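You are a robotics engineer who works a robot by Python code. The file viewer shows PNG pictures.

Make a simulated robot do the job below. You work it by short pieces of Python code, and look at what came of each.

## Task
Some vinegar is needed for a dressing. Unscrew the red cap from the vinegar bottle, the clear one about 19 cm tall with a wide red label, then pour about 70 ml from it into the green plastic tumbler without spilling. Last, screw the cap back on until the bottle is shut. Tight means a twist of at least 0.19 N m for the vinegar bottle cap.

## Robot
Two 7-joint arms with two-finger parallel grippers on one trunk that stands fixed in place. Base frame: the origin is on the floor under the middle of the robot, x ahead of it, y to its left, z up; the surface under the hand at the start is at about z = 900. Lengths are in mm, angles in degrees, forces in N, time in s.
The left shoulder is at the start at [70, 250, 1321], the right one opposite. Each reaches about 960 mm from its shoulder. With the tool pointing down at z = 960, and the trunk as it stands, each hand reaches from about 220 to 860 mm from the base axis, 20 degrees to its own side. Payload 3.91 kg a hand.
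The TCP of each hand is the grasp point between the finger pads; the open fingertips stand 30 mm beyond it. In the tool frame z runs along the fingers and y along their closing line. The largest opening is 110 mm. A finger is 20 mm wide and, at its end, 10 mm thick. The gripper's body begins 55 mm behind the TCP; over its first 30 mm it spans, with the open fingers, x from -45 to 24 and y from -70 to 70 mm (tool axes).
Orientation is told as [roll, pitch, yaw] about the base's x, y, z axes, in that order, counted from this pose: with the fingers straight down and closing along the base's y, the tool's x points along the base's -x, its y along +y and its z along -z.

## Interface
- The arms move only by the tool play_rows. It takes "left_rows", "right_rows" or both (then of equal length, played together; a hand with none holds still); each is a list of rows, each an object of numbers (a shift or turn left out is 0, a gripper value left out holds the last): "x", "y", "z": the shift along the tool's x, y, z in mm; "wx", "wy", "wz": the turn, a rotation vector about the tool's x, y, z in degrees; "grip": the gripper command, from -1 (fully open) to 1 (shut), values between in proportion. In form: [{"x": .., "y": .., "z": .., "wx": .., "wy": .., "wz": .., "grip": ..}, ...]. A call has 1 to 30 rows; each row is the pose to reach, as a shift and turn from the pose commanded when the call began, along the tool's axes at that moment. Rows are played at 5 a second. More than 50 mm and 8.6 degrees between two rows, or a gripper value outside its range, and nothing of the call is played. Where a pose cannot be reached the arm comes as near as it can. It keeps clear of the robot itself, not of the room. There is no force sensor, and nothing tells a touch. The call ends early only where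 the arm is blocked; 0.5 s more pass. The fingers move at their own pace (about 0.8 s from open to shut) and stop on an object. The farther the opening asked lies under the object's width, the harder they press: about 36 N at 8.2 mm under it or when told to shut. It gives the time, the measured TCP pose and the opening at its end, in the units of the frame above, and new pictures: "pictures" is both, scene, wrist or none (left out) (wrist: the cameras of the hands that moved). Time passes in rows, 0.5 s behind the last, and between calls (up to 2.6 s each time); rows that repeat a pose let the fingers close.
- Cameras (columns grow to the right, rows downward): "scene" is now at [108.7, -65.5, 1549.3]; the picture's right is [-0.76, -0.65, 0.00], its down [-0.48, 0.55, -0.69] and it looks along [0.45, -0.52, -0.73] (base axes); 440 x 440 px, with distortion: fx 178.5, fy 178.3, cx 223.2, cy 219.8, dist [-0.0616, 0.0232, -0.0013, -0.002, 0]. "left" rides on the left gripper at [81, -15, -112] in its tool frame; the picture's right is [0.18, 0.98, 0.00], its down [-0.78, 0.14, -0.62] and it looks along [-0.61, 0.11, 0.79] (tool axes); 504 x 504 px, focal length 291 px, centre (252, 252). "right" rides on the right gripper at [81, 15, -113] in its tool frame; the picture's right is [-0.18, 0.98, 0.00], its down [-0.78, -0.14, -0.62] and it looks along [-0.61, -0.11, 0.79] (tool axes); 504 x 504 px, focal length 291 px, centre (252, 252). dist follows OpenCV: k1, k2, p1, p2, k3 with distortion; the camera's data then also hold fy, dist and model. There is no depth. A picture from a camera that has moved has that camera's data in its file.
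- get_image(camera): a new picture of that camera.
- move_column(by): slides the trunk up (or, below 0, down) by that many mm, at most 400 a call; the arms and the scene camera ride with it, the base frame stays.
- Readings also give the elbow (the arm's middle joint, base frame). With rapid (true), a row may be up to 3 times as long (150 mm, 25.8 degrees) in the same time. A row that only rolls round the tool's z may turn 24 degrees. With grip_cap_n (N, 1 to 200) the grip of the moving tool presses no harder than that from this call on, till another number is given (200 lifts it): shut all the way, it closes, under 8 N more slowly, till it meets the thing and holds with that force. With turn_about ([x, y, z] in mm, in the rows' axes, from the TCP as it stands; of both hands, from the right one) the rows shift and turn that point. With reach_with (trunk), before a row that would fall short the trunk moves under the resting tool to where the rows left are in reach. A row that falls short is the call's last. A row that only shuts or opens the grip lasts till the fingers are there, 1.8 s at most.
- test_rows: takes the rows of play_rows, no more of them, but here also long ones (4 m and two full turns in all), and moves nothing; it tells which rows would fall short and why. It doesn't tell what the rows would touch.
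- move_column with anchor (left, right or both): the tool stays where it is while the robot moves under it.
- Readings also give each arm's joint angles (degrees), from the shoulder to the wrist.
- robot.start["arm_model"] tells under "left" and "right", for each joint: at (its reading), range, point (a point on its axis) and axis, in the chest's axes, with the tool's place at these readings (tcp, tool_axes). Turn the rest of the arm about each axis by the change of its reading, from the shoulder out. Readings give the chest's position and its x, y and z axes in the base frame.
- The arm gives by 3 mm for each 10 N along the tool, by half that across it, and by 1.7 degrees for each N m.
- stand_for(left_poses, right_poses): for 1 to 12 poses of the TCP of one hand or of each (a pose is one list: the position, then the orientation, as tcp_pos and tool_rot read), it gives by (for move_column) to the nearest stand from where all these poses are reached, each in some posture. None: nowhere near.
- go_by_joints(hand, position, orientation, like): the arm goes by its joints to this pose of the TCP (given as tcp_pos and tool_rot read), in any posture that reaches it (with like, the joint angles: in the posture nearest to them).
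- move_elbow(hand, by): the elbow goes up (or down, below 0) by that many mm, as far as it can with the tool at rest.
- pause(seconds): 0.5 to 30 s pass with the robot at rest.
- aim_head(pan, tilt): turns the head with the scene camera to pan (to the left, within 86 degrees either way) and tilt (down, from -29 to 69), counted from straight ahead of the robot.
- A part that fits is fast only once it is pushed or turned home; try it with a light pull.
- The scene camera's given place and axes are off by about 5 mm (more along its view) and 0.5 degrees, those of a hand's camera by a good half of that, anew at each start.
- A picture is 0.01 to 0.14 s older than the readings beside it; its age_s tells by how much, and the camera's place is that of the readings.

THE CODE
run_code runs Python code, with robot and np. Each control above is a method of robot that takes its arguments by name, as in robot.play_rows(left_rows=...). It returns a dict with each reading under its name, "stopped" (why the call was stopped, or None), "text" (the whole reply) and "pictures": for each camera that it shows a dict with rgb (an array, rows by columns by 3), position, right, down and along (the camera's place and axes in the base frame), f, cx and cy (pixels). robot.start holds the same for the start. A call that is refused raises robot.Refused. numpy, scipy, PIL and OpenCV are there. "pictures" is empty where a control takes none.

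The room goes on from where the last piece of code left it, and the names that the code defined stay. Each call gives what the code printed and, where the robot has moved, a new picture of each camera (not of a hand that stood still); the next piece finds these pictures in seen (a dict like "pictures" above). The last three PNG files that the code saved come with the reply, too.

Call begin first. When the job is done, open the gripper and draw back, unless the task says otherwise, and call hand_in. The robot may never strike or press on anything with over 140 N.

Request:
begin()

```text
The code runs in /workdir/runs/start0.
clock: 0.0
left_tcp_pos: [492.0, -93.4, 1327.8]
left_tool_rot: [0.1, 0.2, 0.1]
left_opening: 109.8
left_joint angles: [101.2, 4.3, -73.1, 89.7, -78.5, 107.4, -91.1]
left_elbow: [461.9, 262.1, 1404.2]
right_tcp_pos: [344.4, -465.1, 1319.8]
right_tool_rot: [0.1, 0.1, 0.1]
right_opening: 110.0
right_joint angles: [49.3, 94.0, -16.2, 124.7, -67.5, 115.0, -142.5]
right_elbow: [66.4, -648.0, 1347.3]
trunk travel left (down, up): [-756.0, 184.0]
chest position: [3.9, -3.4, 1320.7]
chest axes: [[1.0, 0.0004, -0.003], [-0.0004, 1.0, 0.0021], [0.003, -0.0021, 1.0]]
head pan, tilt: [-49.1, 46.5]
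at 0 s; pictures: scene, right, left
```

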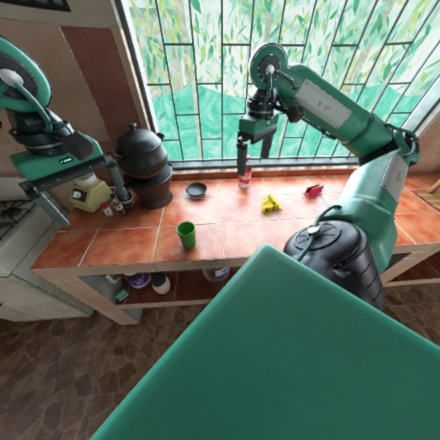

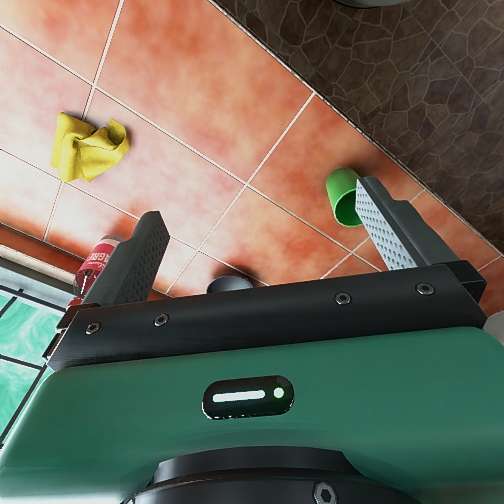

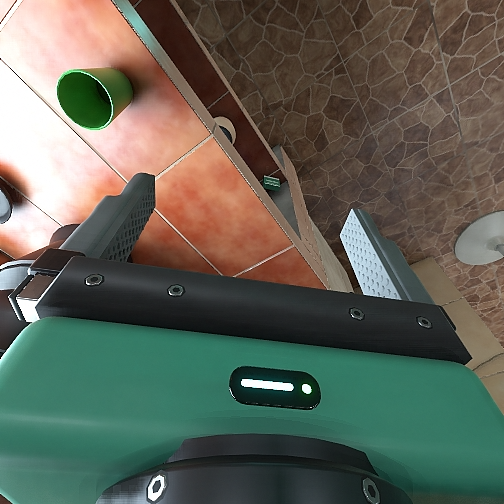

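```python
import json, pprint
s=robot.start
for k,v in s.items():
    if k=='pictures':
        for c,p in v.items():
            print(c,{kk:(vv if kk!='rgb' else vv.shape) for kk,vv in p.items()})
    else: print(k, ':', v)
import inspect
print([m for m in dir(robot) if not m.startswith('_')])
from PIL import Image
Image.fromarray(s['pictures']['scene']['rgb']).resize((1320,1320),Image.LANCZOS).save('a.png')
```

```text
stopped : None
text : clock: 0.0
left_tcp_pos: [492.0, -93.4, 1327.8]
left_tool_rot: [0.1, 0.2, 0.1]
left_opening: 109.8
left_joint angles: [101.2, 4.3, -73.1, 89.7, -78.5, 107.4, -91.1]
left_elbow: [461.9, 262.1, 1404.2]
right_tcp_pos: [344.4, -465.1, 1319.8]
right_tool_rot: [0.1, 0.1, 0.1]
right_opening: 110.0
right_joint angles: [49.3, 94.0, -16.2, 124.7, -67.5, 115.0, -142.5]
right_elbow: [66.4, -648.0, 1347.3]
trunk travel left (down, up): [-756.0, 184.0]
chest position: [3.9, -3.4, 1320.7]
chest axes: [[1.0, 0.0004, -0.003], [-0.0004, 1.0, 0.0021], [0.003, -0.0021, 1.0]]
head pan, tilt: [-49.1, 46.5]
clock : 0.0
left_tcp_pos : [492.0, -93.4, 1327.8]
left_tool_rot : [0.1, 0.2, 0.1]
left_opening : 109.8
left_joint angles : [101.2, 4.3, -73.1, 89.7, -78.5, 107.4, -91.1]
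left_elbow : [461.9, 262.1, 1404.2]
right_tcp_pos : [344.4, -465.1, 1319.8]
right_tool_rot : [0.1, 0.1, 0.1]
right_opening : 110.0
right_joint angles : [49.3, 94.0, -16.2, 124.7, -67.5, 115.0, -142.5]
right_elbow : [66.4, -648.0, 1347.3]
trunk travel left (down, up) : [-756.0, 184.0]
chest position : [3.9, -3.4, 1320.7]
chest axes : [[1.0, 0.0004, -0.003], [-0.0004, 1.0, 0.0021], [0.003, -0.0021, 1.0]]
head pan, tilt : [-49.1, 46.5]
scene {'position': array([ 108.7,  -65.5, 1549.3]), 'right': array([-0.7558, -0.6548,  0.0009]), 'down': array([-0.4767,  0.5494, -0.6863]), 'along': array([ 0.4488, -0.5191, -0.7274]), 'f': 178.5, 'cx': 223.2, 'cy': 219.8, 'fy': 178.3, 'dist': array([-0.0616,  0.0232, -0.0013, -0.002 ,  0.    ]), 'model': 'radial', 'age_s': 0.024, 'rgb': (440, 440, 3)}
right {'position': array([ 264.1, -450.7, 1434.7]), 'right': array([0.1771, 0.9842, 0.001 ]), 'down': array([ 0.7765, -0.1404,  0.6143]), 'along': array([ 0.6048, -0.108 , -0.789 ]), 'f': 290.9, 'cx': 252.0, 'cy': 252.0, 'age_s': 0.038, 'rgb': (504, 504, 3)}
left {'position': array([ 411.2, -108.5, 1438.9]), 'right': array([-0.1786,  0.9839,  0.0022]), 'down': array([0.7757, 0.1394, 0.6154]), 'along': array([ 0.6053,  0.1116, -0.7882]), 'f': 290.9, 'cx': 252.0, 'cy': 252.0, 'age_s': 0.035, 'rgb': (504, 504, 3)}
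arm_model : {'left': {'at': [101.23, 4.26, -73.14, 89.65, -78.49, 107.37, -91.15], 'range': [[-66.0, 170.0], [-23.0, 147.0], [-147.0, 147.0], [2.0, 144.0], [-164.0, 164.0], [-115.0, 115.0], [-172.0, 172.0]], 'point': [[66.0, 177.1, 0.2], [66.0, 252.7, 0.0], [183.3, 261.7, 23.7], [457.3, 263.5, 84.8], [479.0, 152.3, 124.4], [483.6, -87.6, 200.3], [483.9, -87.7, 145.3]], 'axis': [[0.0, -1.0, 0.0021], [-0.1977, 0.002, 0.9803], [-0.9776, -0.0747, -0.197], [0.2103, -0.2912, -0.9333], [-0.0183, 0.9533, -0.3016], [0.9998, 0.0208, 0.005], [-0.0051, 0.0031, 1.0]], 'slides': [False, False, False, False, False, False, False], 'tcp': [484.6, -88.2, 10.3], 'tool_axes': [[-1.0, -0.0007, -0.0051], [-0.0007, 1.0, -0.0031], [0.0051, -0.0031, -1.0]]}, 'right': {'at': [49.25, 94.01, -16.16, 124.73, -67.49, 114.99, -142.55], 'range': [[-66.0, 170.0], [-23.0, 147.0], [-147.0, 147.0], [2.0, 144.0], [-164.0, 164.0], [-115.0, 115.0], [-172.0, 172.0]], 'point': [[66.0, -171.7, 0.9], [66.0, -247.3, 1.0], [59.6, -367.0, 6.7], [61.5, -646.6, 31.0], [155.0, -597.7, 88.3], [335.4, -458.5, 195.0], [335.7, -458.7, 140.0]], 'axis': [[0.0, -1.0, 0.0021], [-0.6504, -0.0016, -0.7596], [-0.0531, -0.9975, 0.0475], [-0.5468, 0.0688, 0.8344], [0.717, 0.5532, 0.4242], [-0.6088, 0.7933, -0.0055], [0.0049, -0.0032, -1.0]], 'slides': [False, False, False, False, False, False, False], 'tcp': [336.4, -459.1, 5.0], 'tool_axes': [[-1.0, -0.0009, -0.0049], [-0.0009, 1.0, -0.0032], [0.0049, -0.0032, -1.0]]}}
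['Refused', 'start']
at 0 s; pictures: a.png
```

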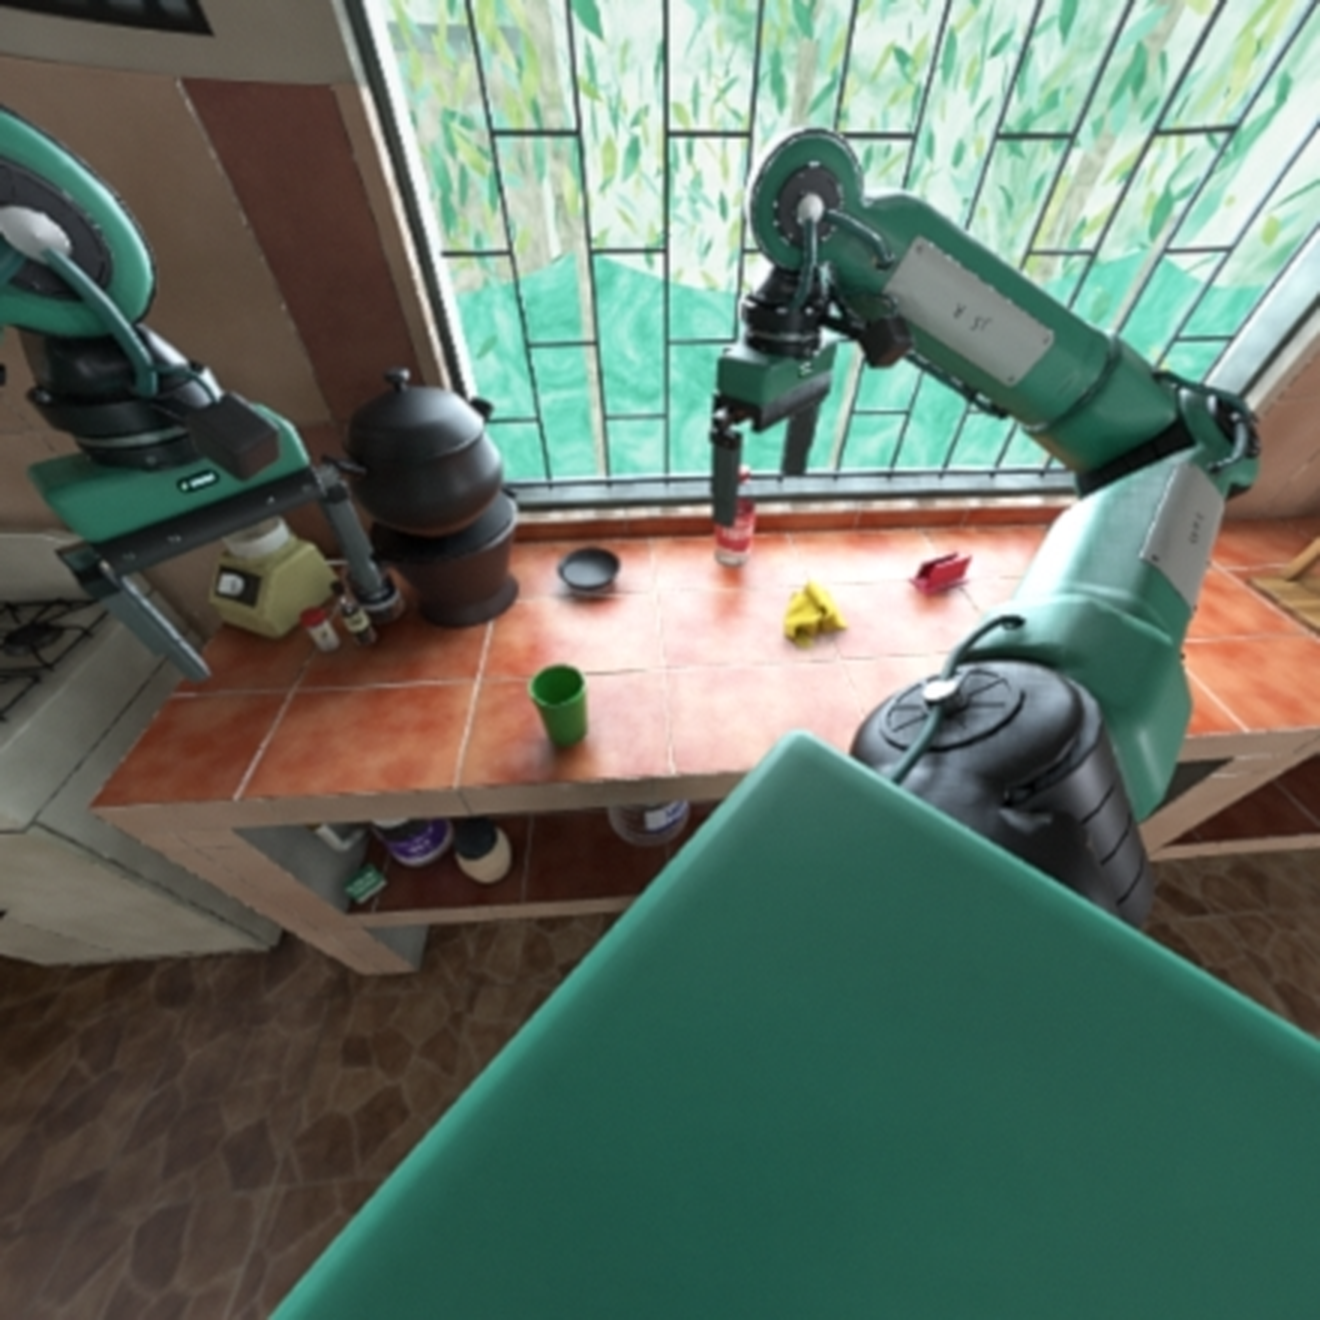

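```python
import numpy as np, cv2
from scipy.spatial.transform import Rotation as Rot
from PIL import Image, ImageDraw
np.set_printoptions(precision=1,suppress=True,linewidth=160)
R0=np.diag([-1.,1,-1])
def rpy2R(r): return Rot.from_euler('xyz',r,degrees=True).as_matrix()@R0
def R2rpy(R): return Rot.from_matrix(R@R0.T).as_euler('xyz',degrees=True)
def Kof(p):
    return np.array([[p['f'],0,p['cx']],[0,p.get('fy',p['f']),p['cy']],[0,0,1.]]), np.array(p.get('dist',np.zeros(5)),float)
def ray(p,u,v):
    K,d=Kof(p)
    x=cv2.undistortPointsIter(np.array([[[u,v]]],float),K,d,None,None,(cv2.TERM_CRITERIA_COUNT|cv2.TERM_CRITERIA_EPS,50,1e-9))[0,0]
    r=x[0]*np.array(p['right'])+x[1]*np.array(p['down'])+np.array(p['along'])
    return r/np.linalg.norm(r)
def onz(p,u,v,z=900):
    r=ray(p,u,v);o=np.array(p['position']);return o+r*(z-o[2])/r[2]
def proj(p,P):
    P=np.atleast_2d(np.array(P,float))-p['position']
    C=np.stack([P@p['right'],P@p['down'],P@p['along']],1)
    K,d=Kof(p)
    return cv2.projectPoints(C,np.zeros(3),np.zeros(3),K,d)[0][:,0]
def tri(obs):
    A=np.zeros((3,3));b=np.zeros(3)
    for p,u,v in obs:
        r=ray(p,u,v);M=np.eye(3)-np.outer(r,r);A+=M;b+=M@p['position']
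    X=np.linalg.solve(A,b)
    return X,[np.round(proj(p,X)[0]-[u,v],1) for p,u,v in obs]
def crop(p,box,scale,name,grid=0):
    rgb=p['rgb'] if isinstance(p,dict) else p
    im=Image.fromarray(rgb).crop(box);im=im.resize((int(im.width*scale),int(im.height*scale)),Image.BICUBIC)
    if grid:
        d=ImageDraw.Draw(im)
        for x in range((box[0]//grid+1)*grid,box[2],grid):
            X=(x-box[0]+.5)*scale;d.line([X,0,X,8],fill='cyan');d.text((X+2,8),str(x),fill='cyan')
        for y in range((box[1]//grid+1)*grid,box[3],grid):
            Y=(y-box[1]+.5)*scale;d.line([0,Y,8,Y],fill='cyan');d.text((10,Y-5),str(y),fill='cyan')
    if name: im.save(name)
    return im
P0=robot.start['pictures']
sc=P0['scene']
for n,(u,v) in dict(cupbase=(567/3,735/3),bottle=(731/3,558/3),cloth=(815/3,615/3),dish=(589/3,580/3),red=(943/3,580/3),pot=(470/3,600/3),edgeL=(92/3,807/3),edgeM=(745/3,770/3),edgeR=(1319/3,728/3),backL=(520/3,540/3),backR=(1040/3,525/3)).items():
    print(n,onz(sc,u,v))
print(tri([(sc,558/3,685/3),(P0['left'],83,99)]))
print(tri([(sc,815/3,612/3),(P0['right'],88,145)]))
print(onz(P0['right'],108,243), onz(P0['right'],247,183), onz(sc,667/3,665/3), onz(P0['right'],315,93), onz(sc,673/3,773/3))
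print(tri([(sc,667/3,665/3),(P0['right'],247,183)]))
```

```text
cupbase [ 523.  -313.8  900. ]
bottle [ 600.9 -825.8  900. ]
cloth [ 382.  -786.4  900. ]
dish [ 766.3 -586.7  900. ]
red [  241.3 -1047.2   900. ]
pot [ 892.  -399.4  900. ]
edgeL [918.9 194.6 900. ]
edgeM [ 289.8 -436.9  900. ]
edgeR [ -348.8 -1076.9   900. ]
backL [ 977.9 -584.5  900. ]
backR [  146.6 -1399.2   900. ]
(array([ 530.4, -321.2,  999. ]), [array([-0.3,  0.4]), array([-1.4, -0. ])])
(array([ 370.3, -749.2,  939.3]), [array([-0.2, -0. ]), array([-0.5, -0.4])])
[ 590.2 -841.5  900. ] [ 503.  -503.1  900. ] [ 504.2 -516.4  900. ] [ 368.1 -364.2  900. ] [ 363.1 -367.4  900. ]
(array([ 492. , -501.2,  922. ]), [array([-0.2, -0.1]), array([-0.2, -0.5])])
at 0 s; pictures: none, as the robot has not moved
```

```python
from scipy.optimize import least_squares
AM=robot.start['arm_model']
ST={k:v for k,v in robot.start.items()}
def fk(h,q,chest=None,allp=False):
    m=AM[h];R=np.eye(3);t=np.zeros(3);pts=[]
    for i in range(7):
        a=np.array(m['axis'][i]);a=a/np.linalg.norm(a);p=np.array(m['point'][i])
        pts.append(R@p+t)
        Ri=Rot.from_rotvec(a*np.radians(q[i]-m['at'][i])).as_matrix()
        t=R@(p-Ri@p)+t;R=R@Ri
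    P=R@np.array(m['tcp'])+t;T=R@np.array(m['tool_axes']).T
    C=np.array(ST['chest axes']).T;c=np.array(ST['chest position'],float)
    if chest is not None: c=c.copy();c[2]=chest
    if allp: return C@P+c,C@T,[C@x+c for x in pts]
    return C@P+c,C@T
def ik(h,P,R,q0,chest=None,w=0.02):
    rg=np.array(AM[h]['range'])
    def f(q):
        p,T=fk(h,q,chest)
        return np.r_[p-P,np.degrees(Rot.from_matrix(T@R.T).as_rotvec())*4,w*(q-q0)]
    q0=np.clip(np.array(q0,float),rg[:,0]+1,rg[:,1]-1)
    r=least_squares(f,q0,bounds=(rg[:,0],rg[:,1]))
    return r.x,np.linalg.norm(r.fun[:6])
def side(az,down=0,roll=0):
    a=np.radians(az);d=np.radians(down)
    z=np.array([np.cos(a)*np.cos(d),np.sin(a)*np.cos(d),-np.sin(d)])
    y=np.array([np.sin(a),-np.cos(a),0]);x=np.cross(y,z)
    return np.stack([x,y,z],1)@Rot.from_euler('z',roll,degrees=True).as_matrix()
def sols(h,P,R,n=25,chest=None):
    rg=np.array(AM[h]['range']);out=[];rs=np.random.RandomState(0)
    for i in range(n):
        q,e=ik(h,np.array(P,float),R,rs.uniform(rg[:,0],rg[:,1])*0.8,chest)
        if e<2: out.append(q)
    return sorted(out,key=lambda q:q[2])
print(fk('right',ST['right_joint angles']))
for q in sols('right',[600,-840,970],side(-48)): print(q,fk('right',q,allp=True)[2][3])
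```

```text
(array([ 340.6, -462.5, 1323.8]), array([[-1., -0.,  0.],
       [-0.,  1., -0.],
       [-0., -0., -1.]]))
[ 42.   66.8 -78.2  56.5 -37.8 -49.  -36.6] [ 190.5 -610.5 1193.1]
[ 27.2  63.9 -51.5  56.5 134.3  44.2 135.8] [ 168.  -602.9 1157.6]
[ 22.6  61.9 -41.7  56.5 -49.  -41.8 -47.3] [ 160.8 -597.1 1141.9]
[ 19.9  60.3 -35.4  56.5 -51.2 -40.2 -49.5] [ 156.5 -592.3 1130.8]
[ 15.1  55.5 -20.7  56.5 -57.2 -35.4 -55. ] [ 148.9 -576.3 1101.7]
[ 14.2  54.  -16.8  56.5 -59.  -33.9 -56.6] [ 147.7 -570.8 1093.2]
[ 14.2  53.8 -16.4  56.5 -59.1 -33.8 -56.8] [ 147.6 -570.2 1092.4]
[ 12.9  50.4  -8.6  56.5 -62.9 -30.5 -60.2] [ 147.  -556.9 1074.8]
[ 12.5  46.4  -0.4  56.5 -67.3 -26.6 -64.1] [ 149.2 -540.2 1055.9]
[ 12.7  43.1   6.   56.5 -70.8 -23.2 -67.2] [ 153.4 -525.3 1041.7]
[ 12.8  42.2   7.6  56.5 108.1  22.3 112.1] [ 154.9 -521.2 1038.2]
[ 14.9  35.5  19.8  56.5 100.4  15.1 106.4] [ 171.1 -488.6 1015.1]
[ 18.3  29.5  31.   56.5 -88.7  -8.  -77.3] [ 194.  -456.8 1000.8]
[ 23.1  23.8  42.9  56.5   9.2   0.8 171.1] [ 225.1 -424.5  995.2]
[ 23.4  23.6  43.4  56.5 164.   -0.8  15.6] [ 226.6 -423.1  995.2]
[ 23.5  23.4  43.7  56.5 153.3  -0.9  26. ] [ 227.4 -422.4  995.3]
[  23.5   23.4   43.7   56.5  -28.3    0.9 -152.3] [ 227.4 -422.4  995.2]
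[  23.9   23.    44.7   56.5  -53.9    1.3 -127.9] [ 230.1 -420.   995.3]
[  26.6   20.8   50.2   56.5  -84.9    4.8 -103.2] [ 246.3 -406.8  997.1]
[ 31.5  17.5  59.8  56.5  84.6 -10.9  76.3] [ 275.3 -387.3 1005.5]
[ 32.2  17.1  61.1  56.5  83.5 -11.7  75.9] [ 279.3 -385.  1007.1]
[  37.7   14.8   70.8   56.5 -103.4   17.8 -108.3] [ 308.6 -370.9 1022.7]
[ 51.3  13.   94.   56.5  61.8 -31.4  59.5] [ 369.9 -360.  1079.2]
[ 71.7  21.1 130.7  56.5  37.6 -49.1  36.7] [ 415.1 -408.9 1193.5]
[ 78.8  28.5 147.   56.5  25.8 -54.7  25.2] [ 406.6 -451.  1237.5]
at 0 s; pictures: none, as the robot has not moved
```

```python
CMD={}
def upd(r):
    for k,v in r.items():
        if k not in('pictures',): ST[k]=v
    return r
def meas(h): return np.array(ST[h+'_tcp_pos'],float),rpy2R(ST[h+'_tool_rot'])
def rep(hs=('left','right')):
    if isinstance(hs,str): hs=[hs]
    for h in hs: print(h,ST[h+'_tcp_pos'],ST[h+'_tool_rot'],'open',ST[h+'_opening'],'q',ST[h+'_joint angles'],'elb',ST[h+'_elbow'])
    print('t',ST['clock'],'chest',ST['chest position'],'stopped',ST.get('stopped'))
def gj(h,P,R,like=None):
    kw=dict(hand=h,position=[float(x) for x in P],orientation=[float(x) for x in R2rpy(R)])
    if like is not None: kw['like']=[float(x) for x in like]
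    r=upd(robot.go_by_joints(**kw));CMD[h]=(np.array(P,float),R.copy());return r
for h in('left','right'): CMD[h]=meas(h)
def torow(h,P,R,g=None):
    p0,r0=CMD[h];d=r0.T@(np.array(P,float)-p0);w=np.degrees(Rot.from_matrix(r0.T@R).as_rotvec())
    row=dict(x=float(d[0]),y=float(d[1]),z=float(d[2]),wx=float(w[0]),wy=float(w[1]),wz=float(w[2]))
    if g is not None: row['grip']=float(g)
    return row
def interp(a,b,n,ease=False):
    (p0,r0),(p1,r1)=a,b;w=Rot.from_matrix(r0.T@r1).as_rotvec();out=[]
    for i in range(1,n+1):
        s=i/n
        if ease: s=0.5*s+0.5*(0.5-0.5*np.cos(np.pi*s))
        out.append((p0+(np.array(p1,float)-p0)*s,r0@Rot.from_rotvec(w*s).as_matrix()))
    return out
def nsteps(a,b,mm,dg):
    return max(1,int(np.ceil(max(np.linalg.norm(np.array(b[0])-a[0])/mm,np.degrees(Rot.from_matrix(a[1].T@b[1]).magnitude())/dg)-1e-6)))
def play(paths,pictures=None,**kw):
    n=len(next(iter(paths.values())));r=None
    for i in range(0,n,30):
        a={h+'_rows':[torow(h,*p) for p in ps[i:i+30]] for h,ps in paths.items()}
        if pictures and i+30>=n: a['pictures']=pictures
        r=upd(robot.play_rows(**a,**kw))
        for h,ps in paths.items():
            l=ps[i:i+30][-1];CMD[h]=(np.array(l[0],float),l[1].copy())
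        if r['stopped']:
            print('STOPPED',r['text'])
            for h in paths: CMD[h]=meas(h)
            raise RuntimeError('stopped')
    return r
def mv(h,P=None,R=None,mm=25,dg=5,**kw):
    b=(CMD[h][0] if P is None else np.array(P,float),CMD[h][1] if R is None else R)
    n=nsteps(CMD[h],b,mm,dg)
    return play({h:interp(CMD[h],b,n,ease=n>3)},**kw)
def test(h,poses):
    r=robot.test_rows(**{h+'_rows':[torow(h,*p) for p in poses]});print(r['text']);return r
def gval(w): return float(np.clip(1-2*w/110,-1,1))
def grip(h,g,n=1,**kw): return play({h:[(CMD[h][0],CMD[h][1],g)]*n},**kw)
def img(c):
    r=robot.get_image(camera=c);return r['pictures'][c]
Pv=np.array([420,-640,1130.]);Rv=side(-48)
q,e=ik('right',Pv,Rv,[30,75,-45,110,-45,-60,-40]);print(q,e,fk('right',q,allp=True)[2])
r=gj('right',Pv,Rv,q);print(r['text'])
```

```text
[ 18.9 100.7 -63.2 126.3 -24.1 -85.8 -49. ] 0.004681799256342724 [array([  70. , -175.1, 1321. ]), array([  70. , -250.7, 1321. ]), array([  62.8, -368.6, 1342.1]), array([  60.3, -647. , 1377.4]), array([ 139.8, -611.7, 1294.7]), array([ 292.9, -498.8, 1130.1]), array([ 329.7, -539.7, 1130. ])]
code4:56: UserWarning: Gimbal lock detected. Setting third angle to zero since it is not possible to uniquely determine all angles.
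  r=gj('right',Pv,Rv,q);print(r['text'])
clock: 5.6
left_tcp_pos: [492.1, -93.2, 1327.9]
left_tool_rot: [0.1, 0.2, 0.1]
left_opening: 109.8
left_joint angles: [101.2, 4.3, -73.2, 89.7, -78.5, 107.4, -91.2]
left_elbow: [463.5, 262.2, 1402.7]
right_tcp_pos: [419.7, -637.7, 1131.6]
right_tool_rot: [22.5, 89.8, 154.4]
right_opening: 110.0
right_joint angles: [20.1, 101.0, -64.4, 127.1, -24.1, -86.2, -49.2]
right_elbow: [58.4, -649.0, 1380.3]
trunk travel left (down, up): [-756.0, 184.0]
chest position: [3.8, -3.6, 1321.2]
chest axes: [[1.0, 0.0, -0.0029], [0.0, 1.0, 0.0022], [0.0029, -0.0022, 1.0]]
head pan, tilt: [-49.1, 46.5]
at 6 s; pictures: scene, right
```

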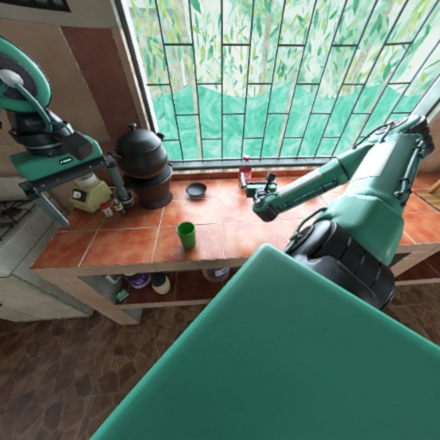

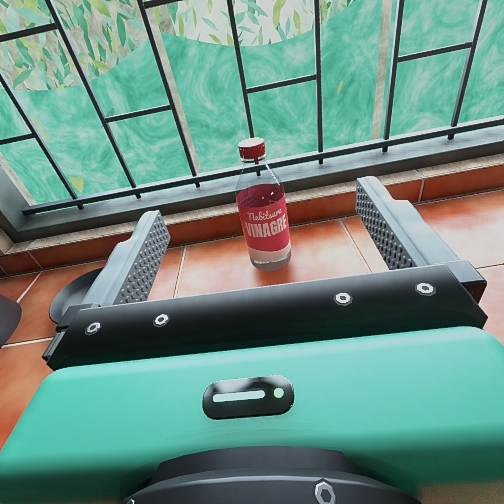

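```python
import warnings;warnings.filterwarnings('ignore')
V1=dict(seen)
crop(seen['right'],(200,120,330,290),7,'a.png',10)
crop(seen['scene'],(160,140,290,260),8,'b.png',10)
print(meas('right'),Rv)
print({k:v for k,v in seen['right'].items() if k!='rgb'})
print(tri([(seen['right'],251,143),(seen['scene'],246,156)]))
print(onz(seen['right'],271,258))
```

```text
(array([ 419.7, -637.7, 1131.6]), array([[ 0. , -0.7,  0.7],
       [-0. , -0.7, -0.7],
       [ 1. ,  0. , -0. ]])) [[ 0.  -0.7  0.7]
 [ 0.  -0.7 -0.7]
 [ 1.   0.   0. ]]
{'position': array([ 335.2, -564.4, 1212.2]), 'right': array([-0.7, -0.7, -0.2]), 'down': array([-0.3,  0.6, -0.8]), 'along': array([ 0.6, -0.5, -0.6]), 'f': 290.9, 'cx': 252.0, 'cy': 252.0, 'age_s': 0.053}
(array([ 606.7, -831. , 1093.3]), [array([-0.5,  0.9]), array([ 0.1, -0.2])])
[ 608.  -831.4  900. ]
at 6 s; pictures: a.png, b.png
```

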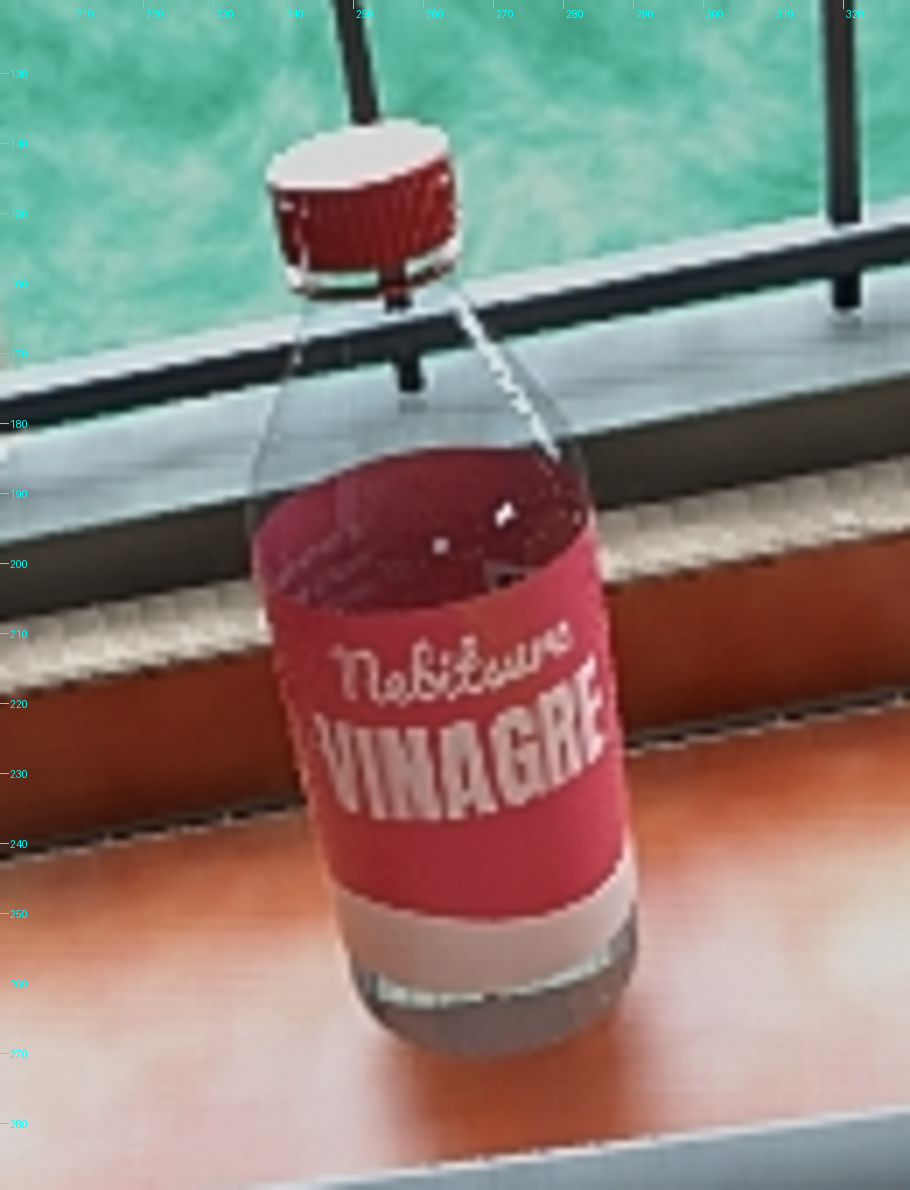

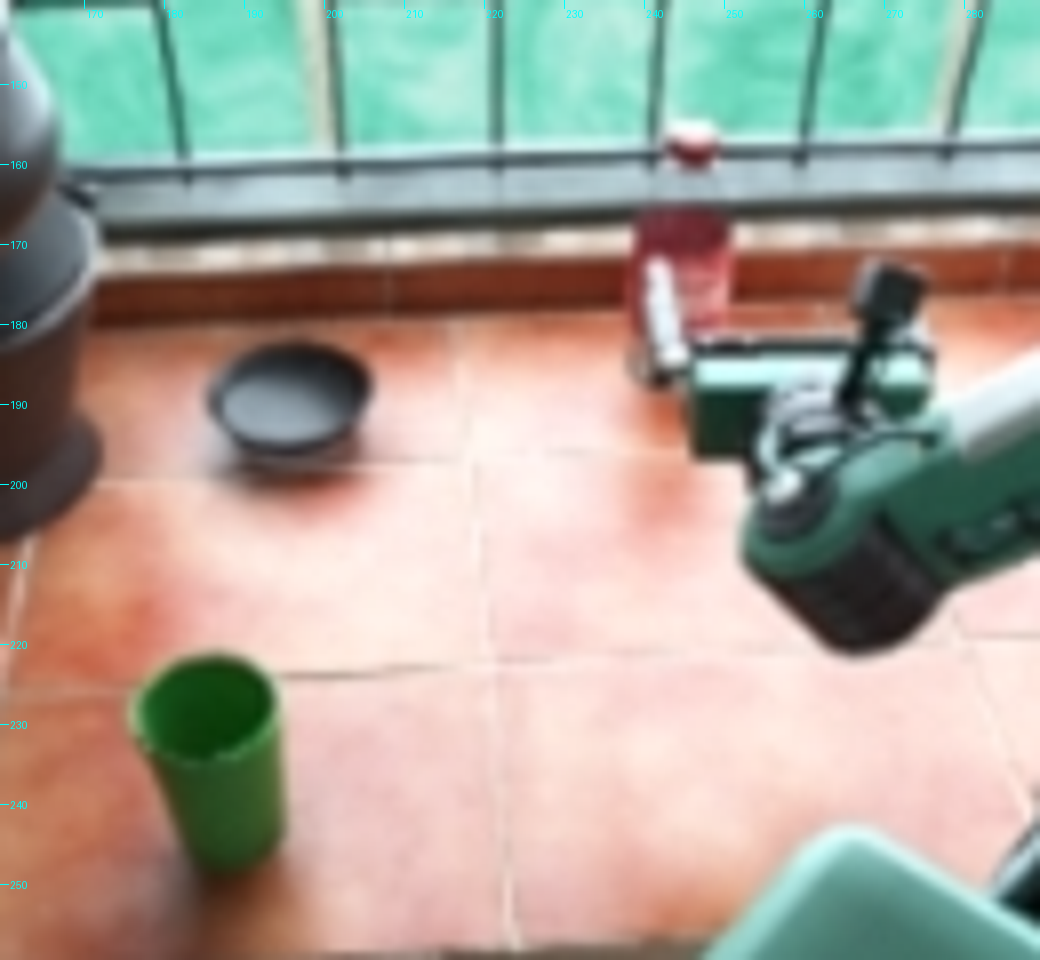

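```python
B0=np.array([607,-831,900.])
Rg=side(-47.5);zt=Rg[:,2]
mv('right',B0-zt*110+[0,0,190],Rg);rep('right')
V2=img('right')
mv('right',B0-zt*100+[0,0,110],Rg);rep('right')
V3=img('right')
crop(V2,(170,90,360,320),5,'a.png',10)
crop(V3,(170,20,360,320),4,'b.png',10)
```

```text
right [531.7, -751.0, 1089.9] [33.9, 89.9, 166.3] open 110.0 q [23.7, 87.6, -57.1, 97.6, -25.6, -64.5, -53.1] elb [93.4, -649.0, 1292.8]
t 7.5 chest [4.0, -3.5, 1321.1] stopped None
right [539.3, -755.9, 1009.6] [38.0, 89.8, 170.4] open 110.0 q [21.2, 78.9, -58.5, 87.6, -32.9, -63.8, -48.1] elb [111.7, -639.7, 1237.4]
t 8.8 chest [3.8, -3.3, 1321.1] stopped None
at 9 s; pictures: scene, right, a.png, b.png
```

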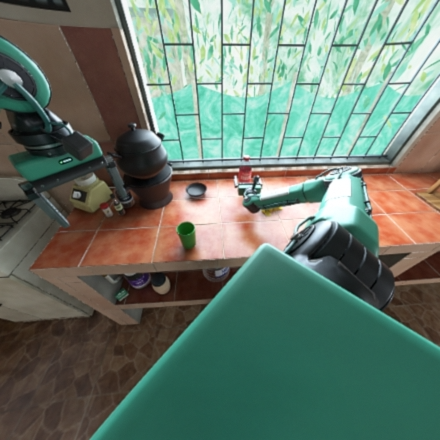

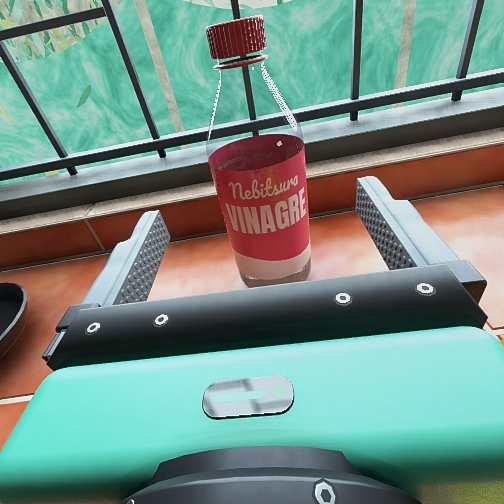

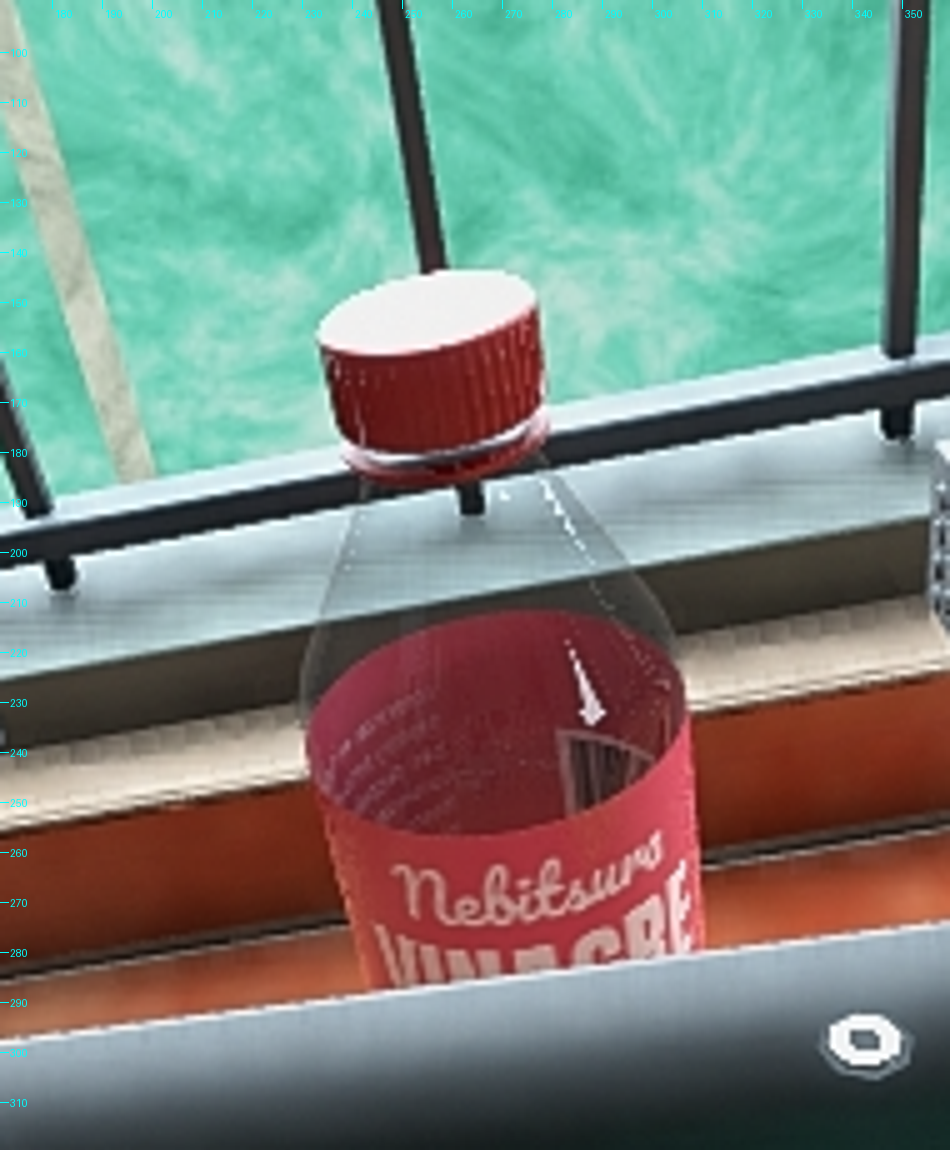

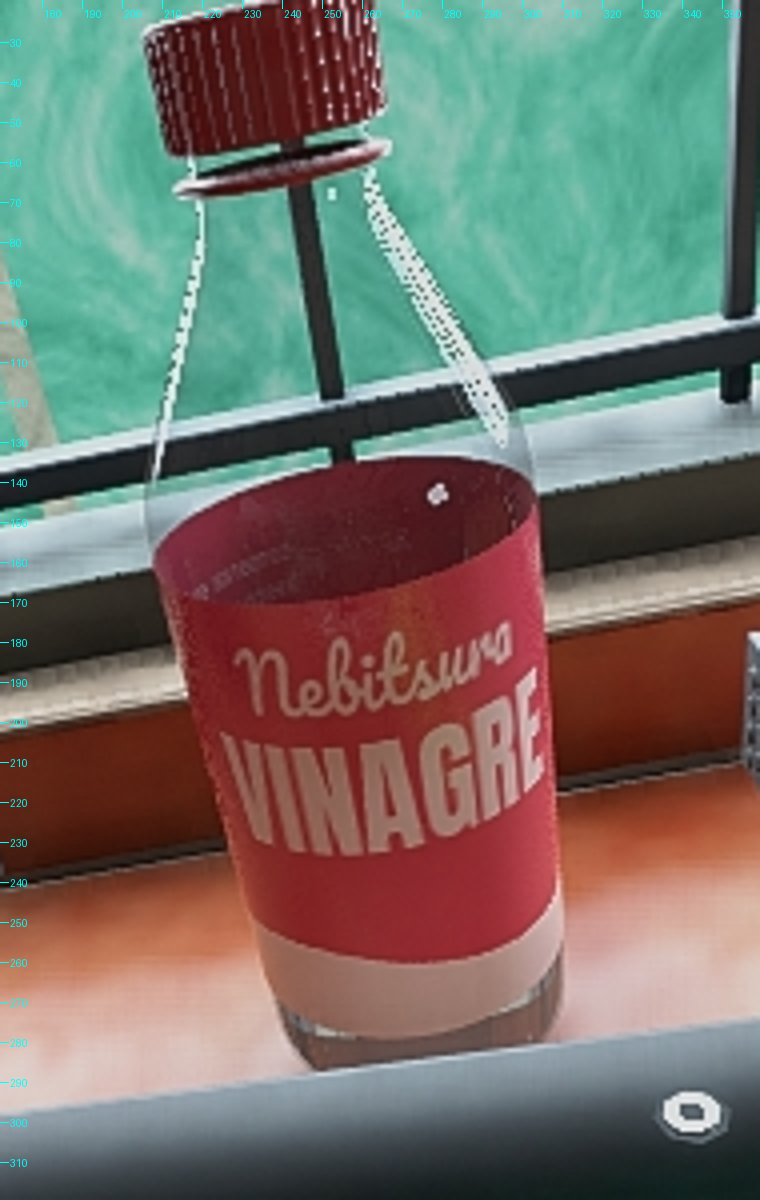

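```python
def circ(c,r,n=720,ax=None):
    t=np.linspace(0,2*np.pi,n,endpoint=False)
    if ax is None: e1,e2=np.array([1.,0,0]),np.array([0,1.,0])
    else:
        e1=np.cross(ax,[0.3,0.5,0.81]);e1/=np.linalg.norm(e1);e2=np.cross(ax,e1)
    return np.array(c)+r*(np.outer(np.cos(t),e1)+np.outer(np.sin(t),e2))
def dcurve(uv,pt):
    d=np.linalg.norm(uv-pt,axis=1);i=d.argmin();a=uv[i-1];b=uv[(i+1)%len(uv)];t=(b-a)/(np.linalg.norm(b-a)+1e-12)
    return (pt-uv[i])@np.array([t[1],-t[0]])
def cp(off,s,pts): return [np.array([off[0]+x/s-.5,off[1]+y/s-.5]) for x,y in pts]
v1=V1['right']
obs={'captop':[(V2,cp((170,90),5,[(318,338),(540,290),(450,270),(420,352)])),(v1,cp((200,120),7,[(268,175),(450,140),(390,120),(330,189)]))],
'labtop':[(V2,cp((170,90),5,[(307,745),(687,700),(540,610),(460,834)])),(V3,cp((170,20),4,[(154,560),(535,495),(410,457),(270,603)])),(v1,cp((200,120),7,[(255,550),(590,510),(470,447),(370,613)]))],
}
def f(x):
    o=[]
    for i,k in enumerate(obs):
        for p,pts in obs[k]:
            uv=proj(p,circ([x[0],x[1],x[2+2*i]],x[3+2*i]))
            o+=[dcurve(uv,q) for q in pts]
    return np.array(o)
r=least_squares(f,[607,-831,1093,17,1015,32],diff_step=1e-4);print(r.x,r.fun)
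bx=r.x[:2]
def axis_rz(p,pt,c):
    # closest approach of ray with vertical axis: radius & height (silhouette point)
    d=ray(p,*pt);o=p['position'];t=((c-o[:2])@d[:2])/(d[:2]@d[:2]);X=o+t*d
    return np.linalg.norm(X[:2]-c),X[2]
def front_z(p,pt,c,r,far=False):
    d=ray(p,*pt);o=p['position'];a=d[:2]@d[:2];b=2*d[:2]@(o[:2]-c);cc=(o[:2]-c)@(o[:2]-c)-r*r
    s=np.sqrt(max(b*b-4*a*cc,0));t=(-b+(s if far else -s))/2/a;return (o+t*d)[2]
for pt in cp((170,20),4,[(143,35),(168,152),(386,108),(173,189),(391,146),(200,215),(368,185),(198,250),(178,360),(158,465),(146,520),(440,290),(505,400),(535,470),(190,690),(548,650),(256,920),(558,895),(280,1010),(565,990)]):
    print(pt,np.array(axis_rz(V3,pt,bx)))
for pt in cp((170,20),4,[(420,963),(380,1038)]): print(front_z(V3,pt,bx,r.x[5]))
print(front_z(v1,cp((200,120),7,[(490,1057)])[0],bx,r.x[5]-4))
print(front_z(V3,cp((170,20),4,[(280,138)])[0],bx,r.x[3]))
```

```text
[ 606.1 -834.4 1094.4   17.7 1018.6   35.4] [ 1.1 -1.   0.7 -0.3 -1.2  1.7 -0.8  0.9  0.4 -0.4  0.2 -0.3  0.3 -0.7  0.5  0.1 -2.   2.5 -0.1  0.4]
[205.2  28.2] [  16.  1094.1]
[211.5  57.5] [  16.1 1079.6]
[266.   46.5] [  17.9 1079.1]
[212.8  66.8] [  16.6 1074.8]
[267.2  56. ] [  17.9 1074.2]
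[219.5  73.2] [  13.3 1070.6]
[261.5  65.8] [  13.6 1069.7]
[219.  82.] [  14.8 1066. ]
[214.  109.5] [  22.1 1051.1]
[209.  135.8] [  29.8 1035.8]
[206.  149.5] [  34.4 1027.3]
[279.5  92. ] [  23.  1053.3]
[295.8 119.5] [  32. 1035.]
[303.2 137. ] [  36.2 1022.7]
[217. 192.] [ 34.9 993.7]
[306.5 182. ] [ 36.3 988.1]
[233.5 249.5] [ 34.5 935.5]
[309.  243.2] [ 34.7 927.8]
[239.5 272. ] [ 34.7 907.8]
[310.8 267. ] [ 34.7 898.8]
939.7717988335451
919.74001752594
898.786690605973
1079.2304896655
at 9 s; pictures: none, as the robot has not moved
```

```python
def camT(h,p):
    P,R=meas(h)
    return R.T@(p['position']-P),R.T@np.stack([p['right'],p['down'],p['along']],1)
CL=camT('left',img('left'));CR=camT('right',V3)
np.set_printoptions(precision=3);print(CL,CR);np.set_printoptions(precision=1)
C0=np.array([528,-320,900.])
def viewpose(target,az,el,dist,off=12):
    # camera looks at target from elevation el; target appears off deg from tool z (towards -x)
    R=side(az,el-off)
    a,e=np.radians([az,el]);d=np.array([np.cos(a)*np.cos(e),np.sin(a)*np.cos(e),-np.sin(e)])
    return np.array(target)-d*dist-R@CL[0],R
for az,el,dist in[(-60,55,260),(-60,80,300),(-60,20,260),(-90,55,260)]:
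    P,R=viewpose(C0+[0,0,50],az,el,dist)
    print(az,el,P,P+R[:,2]*30)
    for q in sols('left',P,R,10)[:5]: print('   ',q,fk('left',q,allp=True)[2][3])
W=np.array([410,-400,900.])
for yaw in(0,-45,45,90,-90):
    print(yaw)
    for q in sols('left',W+[0,0,210],rpy2R([0,0,yaw]),10)[:4]: print('   ',q,fk('left',q,allp=True)[2][3])
```

```text
(array([  81.214,  -14.865, -110.943]), array([[ 0.177, -0.774, -0.608],
       [ 0.984,  0.139,  0.11 ],
       [-0.001, -0.617,  0.787]])) (array([  81.155,   15.033, -113.864]), array([[-0.179, -0.776, -0.604],
       [ 0.984, -0.142, -0.11 ],
       [-0.   , -0.614,  0.789]]))
-60 55 [ 453.4 -220.6 1027.9] [ 464.4 -239.6 1007.5]
    [  81.1    2.6 -107.2  105.6 -148.3   48.8   68.3] [ 464.5  248.5 1253.2]
    [  72.8    4.6  -99.6  105.6   31.7  -53.6 -121.7] [ 451.2  261.7 1199.7]
    [  37.9    0.4  -67.3  105.6 -157.2   71.6   20.5] [ 321.8  234.1 1010.6]
    [  24.9   -6.7  -55.5  105.6 -164.    76.9    4.8] [246.4 186.6 967.6]
    [  24.9   -6.7  -55.5  105.6 -164.    76.9    4.8] [246.4 186.6 967.6]
-60 80 [ 472.2 -253.1 1112.2] [ 477.8 -262.8 1084.3]
    [ 111.   -13.1 -114.6   89.7  -83.2   44.9   42.4] [ 432.6  140.9 1451.9]
    [ 94.9  -8.2 -99.4  89.7 -99.8  62.8  41.8] [ 461.8  172.7 1351.4]
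    [  77.1   -7.9  -82.7   89.7 -115.8   80.9   35.8] [ 454.   174.9 1236.2]
    [  43.   -22.5  -50.9   89.7   23.5 -108.3 -172. ] [ 326.8   82.2 1063.8]
    [  42.3  -23.   -50.3   89.7 -157.6  108.6    7.1] [ 322.9   79.  1062.1]
-60 20 [ 442.2 -201.2  943.1] [ 457.1 -226.9  938.9]
    [  50.3   12.7 -103.8   98.6  132.7   35.6  101.1] [ 370.1  318.8 1065.7]
    [ 40.7  14.1 -92.7  98.6 -44.  -28.3 -92.2] [ 325.3  327.7 1023.2]
    [  33.3   13.9  -84.1   98.6  -37.8  -23.2 -105.8] [287.1 326.4 994. ]
    [  22.2   11.6  -71.3   98.6  -18.5  -17.3 -136.4] [225.1 311.1 957.5]
    [  10.7    6.1  -57.6   98.6 -164.    17.    -3.5] [154.5 275.2 930.9]
-90 55 [ 513.1 -196.6 1027.9] [ 513.1 -218.6 1007.5]
    [  85.1    8.3 -108.8   92.1  -87.9   24.1  -10.3] [ 466.4  288.5 1281.2]
    [ 77.6  10.2 -99.6  92.1 -94.9  32.3 -10.7] [ 457.   300.7 1233. ]
    [ 75.2  10.5 -96.6  92.1  83.2 -34.9 168.8] [ 452.9  303.  1217.6]
    [  66.2   10.7  -85.7   92.1 -103.3   44.3  -13.8] [ 433.3  304.1 1162.5]
    [  54.5    8.4  -71.5   92.1 -111.5   56.4  -18.7] [ 398.   289.  1095.3]
0
-45
45
90
-90
at 9 s; pictures: none, as the robot has not moved
```

```python
qL0=np.array(ST['left_joint angles'])
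for chest in (1321,1200,1450):
    print('chest',chest)
    for y in(-100,-150,-200,-250,-300,-350):
        s=''
        for x in(350,400,450,500,550,600,650,700):
            q,e=ik('left',np.array([x,y,1110.]),rpy2R([0,0,60]),[90,-10,-80,60,-90,90,-30],chest)
            s+=f' {"*" if x-y>=775 else " "}{e:4.0f}({q[1]:4.0f},{q[3]:3.0f})'
        print(y,s)
```

```text
chest 1321
-100      0(   3,115)     0(   5,109)     0(   6,102)     0(   6, 94)     0(   5, 85)     0(   2, 75)     0(  -1, 63) *   0(  -6, 48)
-150      0(  -4,107)     0(  -2,102)     0(  -1, 95)     0(  -1, 87)     0(  -3, 78)     0(  -5, 67) *   0(  -9, 54) *   0( -16, 35)
-200      0( -11, 99)     0(  -9, 93)     0(  -9, 86)     0(  -9, 78)     0( -10, 69) *   0( -13, 57) *   0( -18, 42) *  11( -23, 26)
-250      0( -18, 90)     0( -16, 84)     0( -16, 77)     0( -16, 68) *   0( -18, 58) *   0( -22, 44) *  17( -23, 36) *  40( -23, 30)
-300     10( -23, 82)     4( -23, 75)     4( -23, 67) *   8( -23, 59) *  18( -23, 52) *  32( -23, 46) *  49( -23, 40) *  71( -23, 34)
-350     47( -23, 81)    43( -23, 74) *  42( -23, 67) *  46( -23, 61) *  55( -23, 54) *  67( -23, 48) *  83( -23, 43) * 103( -23, 38)
chest 1200
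-100      0(   2,113)     0(   4,107)     0(   5,100)     0(   5, 92)     0(   4, 83)     0(   2, 73)     0(  -2, 61) *   0(  -7, 45)
-150      0(  -5,106)     0(  -3,100)     0(  -2, 93)     0(  -2, 85)     0(  -3, 76)     0(  -6, 65) *   0( -10, 51) *   0( -17, 31)
-200      0( -11, 97)     0( -10, 91)     0(  -9, 85)     0( -10, 76)     0( -11, 67) *   0( -14, 55) *   0( -19, 38) *  15( -23, 25)
-250      0( -18, 88)     0( -17, 82)     0( -17, 75)     0( -17, 66) *   0( -19, 56) *   0( -23, 41) *  20( -23, 35) *  44( -23, 30)
-300      7( -23, 80)     3( -23, 72)     4( -23, 65) *  10( -23, 58) *  20( -23, 51) *  34( -23, 45) *  53( -23, 39) *  74( -23, 34)
-350     45( -23, 79)    42( -23, 72) *  43( -23, 66) *  48( -23, 59) *  57( -23, 53) *  70( -23, 47) *  86( -23, 42) * 106( -23, 37)
chest 1450
-100      0(   3,110)     0(   5,104)     0(   5, 98)     0(   5, 90)     0(   4, 81)     0(   1, 70)     0(  -3, 58) *   0(  -9, 41)
-150      0(  -4,103)     0(  -2, 97)     0(  -2, 90)     0(  -2, 82)     0(  -4, 73)     0(  -6, 62) *   0( -11, 48) *   0( -20, 24)
-200      0( -11, 95)     0( -10, 89)     0(  -9, 82)     0( -10, 74)     0( -11, 64) *   0( -15, 51) *   0( -21, 33) *  21( -23, 24)
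-250      0( -18, 86)     0( -17, 80)     0( -17, 72)     0( -18, 63) *   0( -20, 52) *   5( -23, 40) *  25( -23, 34) *  49( -23, 28)
-300      5( -23, 77)     3( -23, 70)     6( -23, 63) *  12( -23, 56) *  24( -23, 49) *  39( -23, 43) *  57( -23, 37) *  79( -23, 32)
-350     43( -23, 76)    42( -23, 70) *  44( -23, 63) *  50( -23, 57) *  60( -23, 51) *  74( -23, 46) *  91( -23, 40) * 112( -23, 36)
at 9 s; pictures: none, as the robot has not moved
```

```python
P,R=viewpose(C0+[0,0,50],-60,80,330)
q,e=ik('left',P,R,[95,-8,-99,89,-99,62,42]);print(P,q,e)
gj('left',P,R,q);rep('left')
mv('left',P,R)
L1=img('left')
P,R=viewpose(C0+[0,0,50],-60,55,280)
mv('left',P,R);rep('left')
L2=img('left')
Image.fromarray(L1['rgb']).resize((1008,1008),Image.BICUBIC).save('a.png')
```

```text
[ 469.6 -248.6 1141.7] [ 97.5  -7.3 -97.5  91.  -97.2  64.4  41.7] 0.00040424271035894904
left [469.7, -248.9, 1142.2] [-0.2, 22.0, 119.8] open 109.8 q [97.7, -6.8, -96.7, 92.2, -97.8, 65.2, 42.3] elb [463.3, 183.0, 1368.2]
t 12.6 chest [4.0, -5.1, 1316.6] stopped None
left [448.0, -209.9, 1044.3] [0.1, 46.9, 120.0] open 109.8 q [82.1, 4.5, -105.7, 109.5, -147.2, 50.9, 68.0] elb [463.2, 262.4, 1260.3]
t 14.4 chest [3.9, -3.7, 1319.0] stopped None
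at 14 s; pictures: scene, right, left, a.png
```

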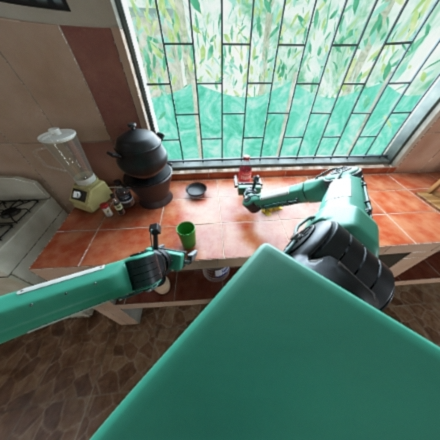

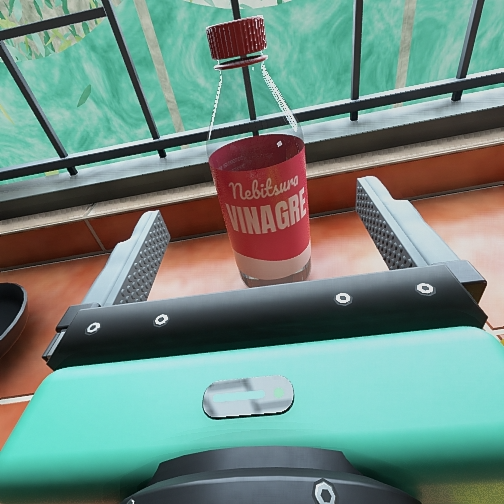

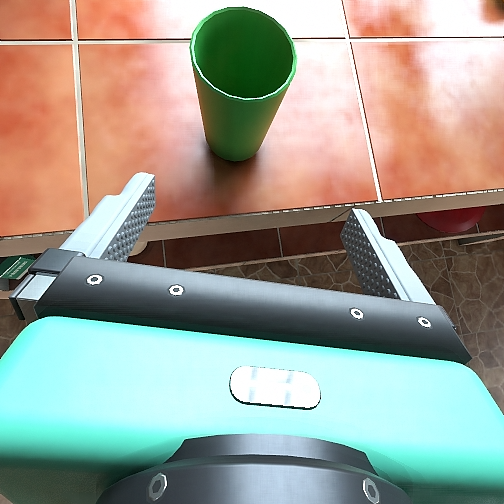

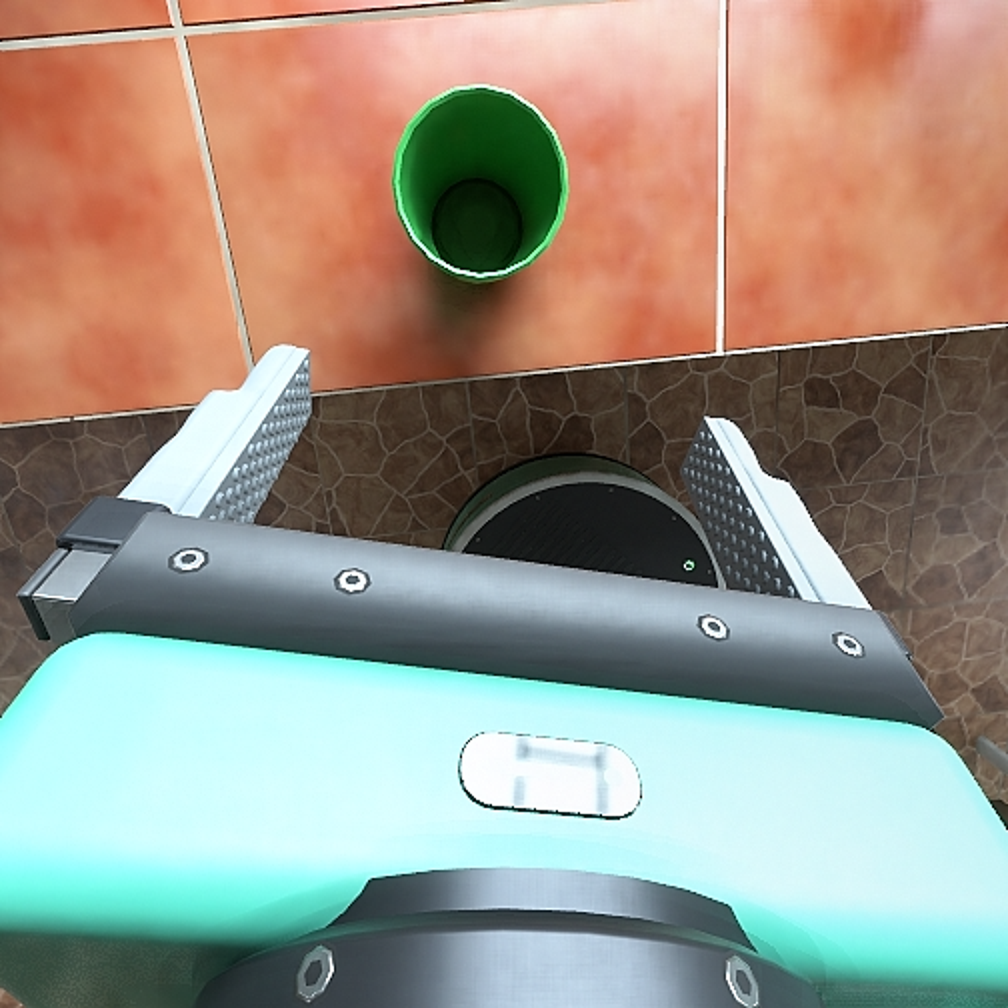

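```python
P,R=viewpose(C0+[0,0,55],-55,28,260,18);print(P)
mv('left',P,R);rep('left')
L3=img('left')
P,R=viewpose(C0+[0,0,50],-55,60,300,18)
mv('left',P,R)
P,R=viewpose(C0+[0,0,50],-55,80,270,18);print(P,P+30*R[:,2])
mv('left',P,R);rep('left')
L4=img('left')
crop(L3,(170,10,320,200),6,'a.png',10)
def gam(p,g=0.5): return (255*(p['rgb']/255.)**g).astype(np.uint8)
crop(gam(L4),(170,30,320,190),6,'b.png',10)
crop(gam(L1),(180,30,300,150),8,'c.png',10)
```

```text
[ 438.7 -218.4  977.8]
left [446.5, -211.5, 1026.0] [-0.5, 55.8, 120.9] open 109.8 q [67.4, 7.9, -99.4, 110.1, -164.1, 53.0, 64.6] elb [435.4, 285.4, 1167.0]
t 15.4 chest [4.7, -2.4, 1321.3] stopped None
[ 477.7 -274.  1079.8] [ 485.8 -285.6 1053.3]
left [498.8, -300.1, 1091.1] [-0.2, 3.5, 121.4] open 109.8 q [87.1, -22.4, -93.0, 61.9, -93.4, 83.7, 25.9] elb [431.9, 80.1, 1301.4]
t 18.7 chest [3.9, -5.2, 1323.0] stopped None
at 19 s; pictures: scene, left, a.png, b.png, c.png
```

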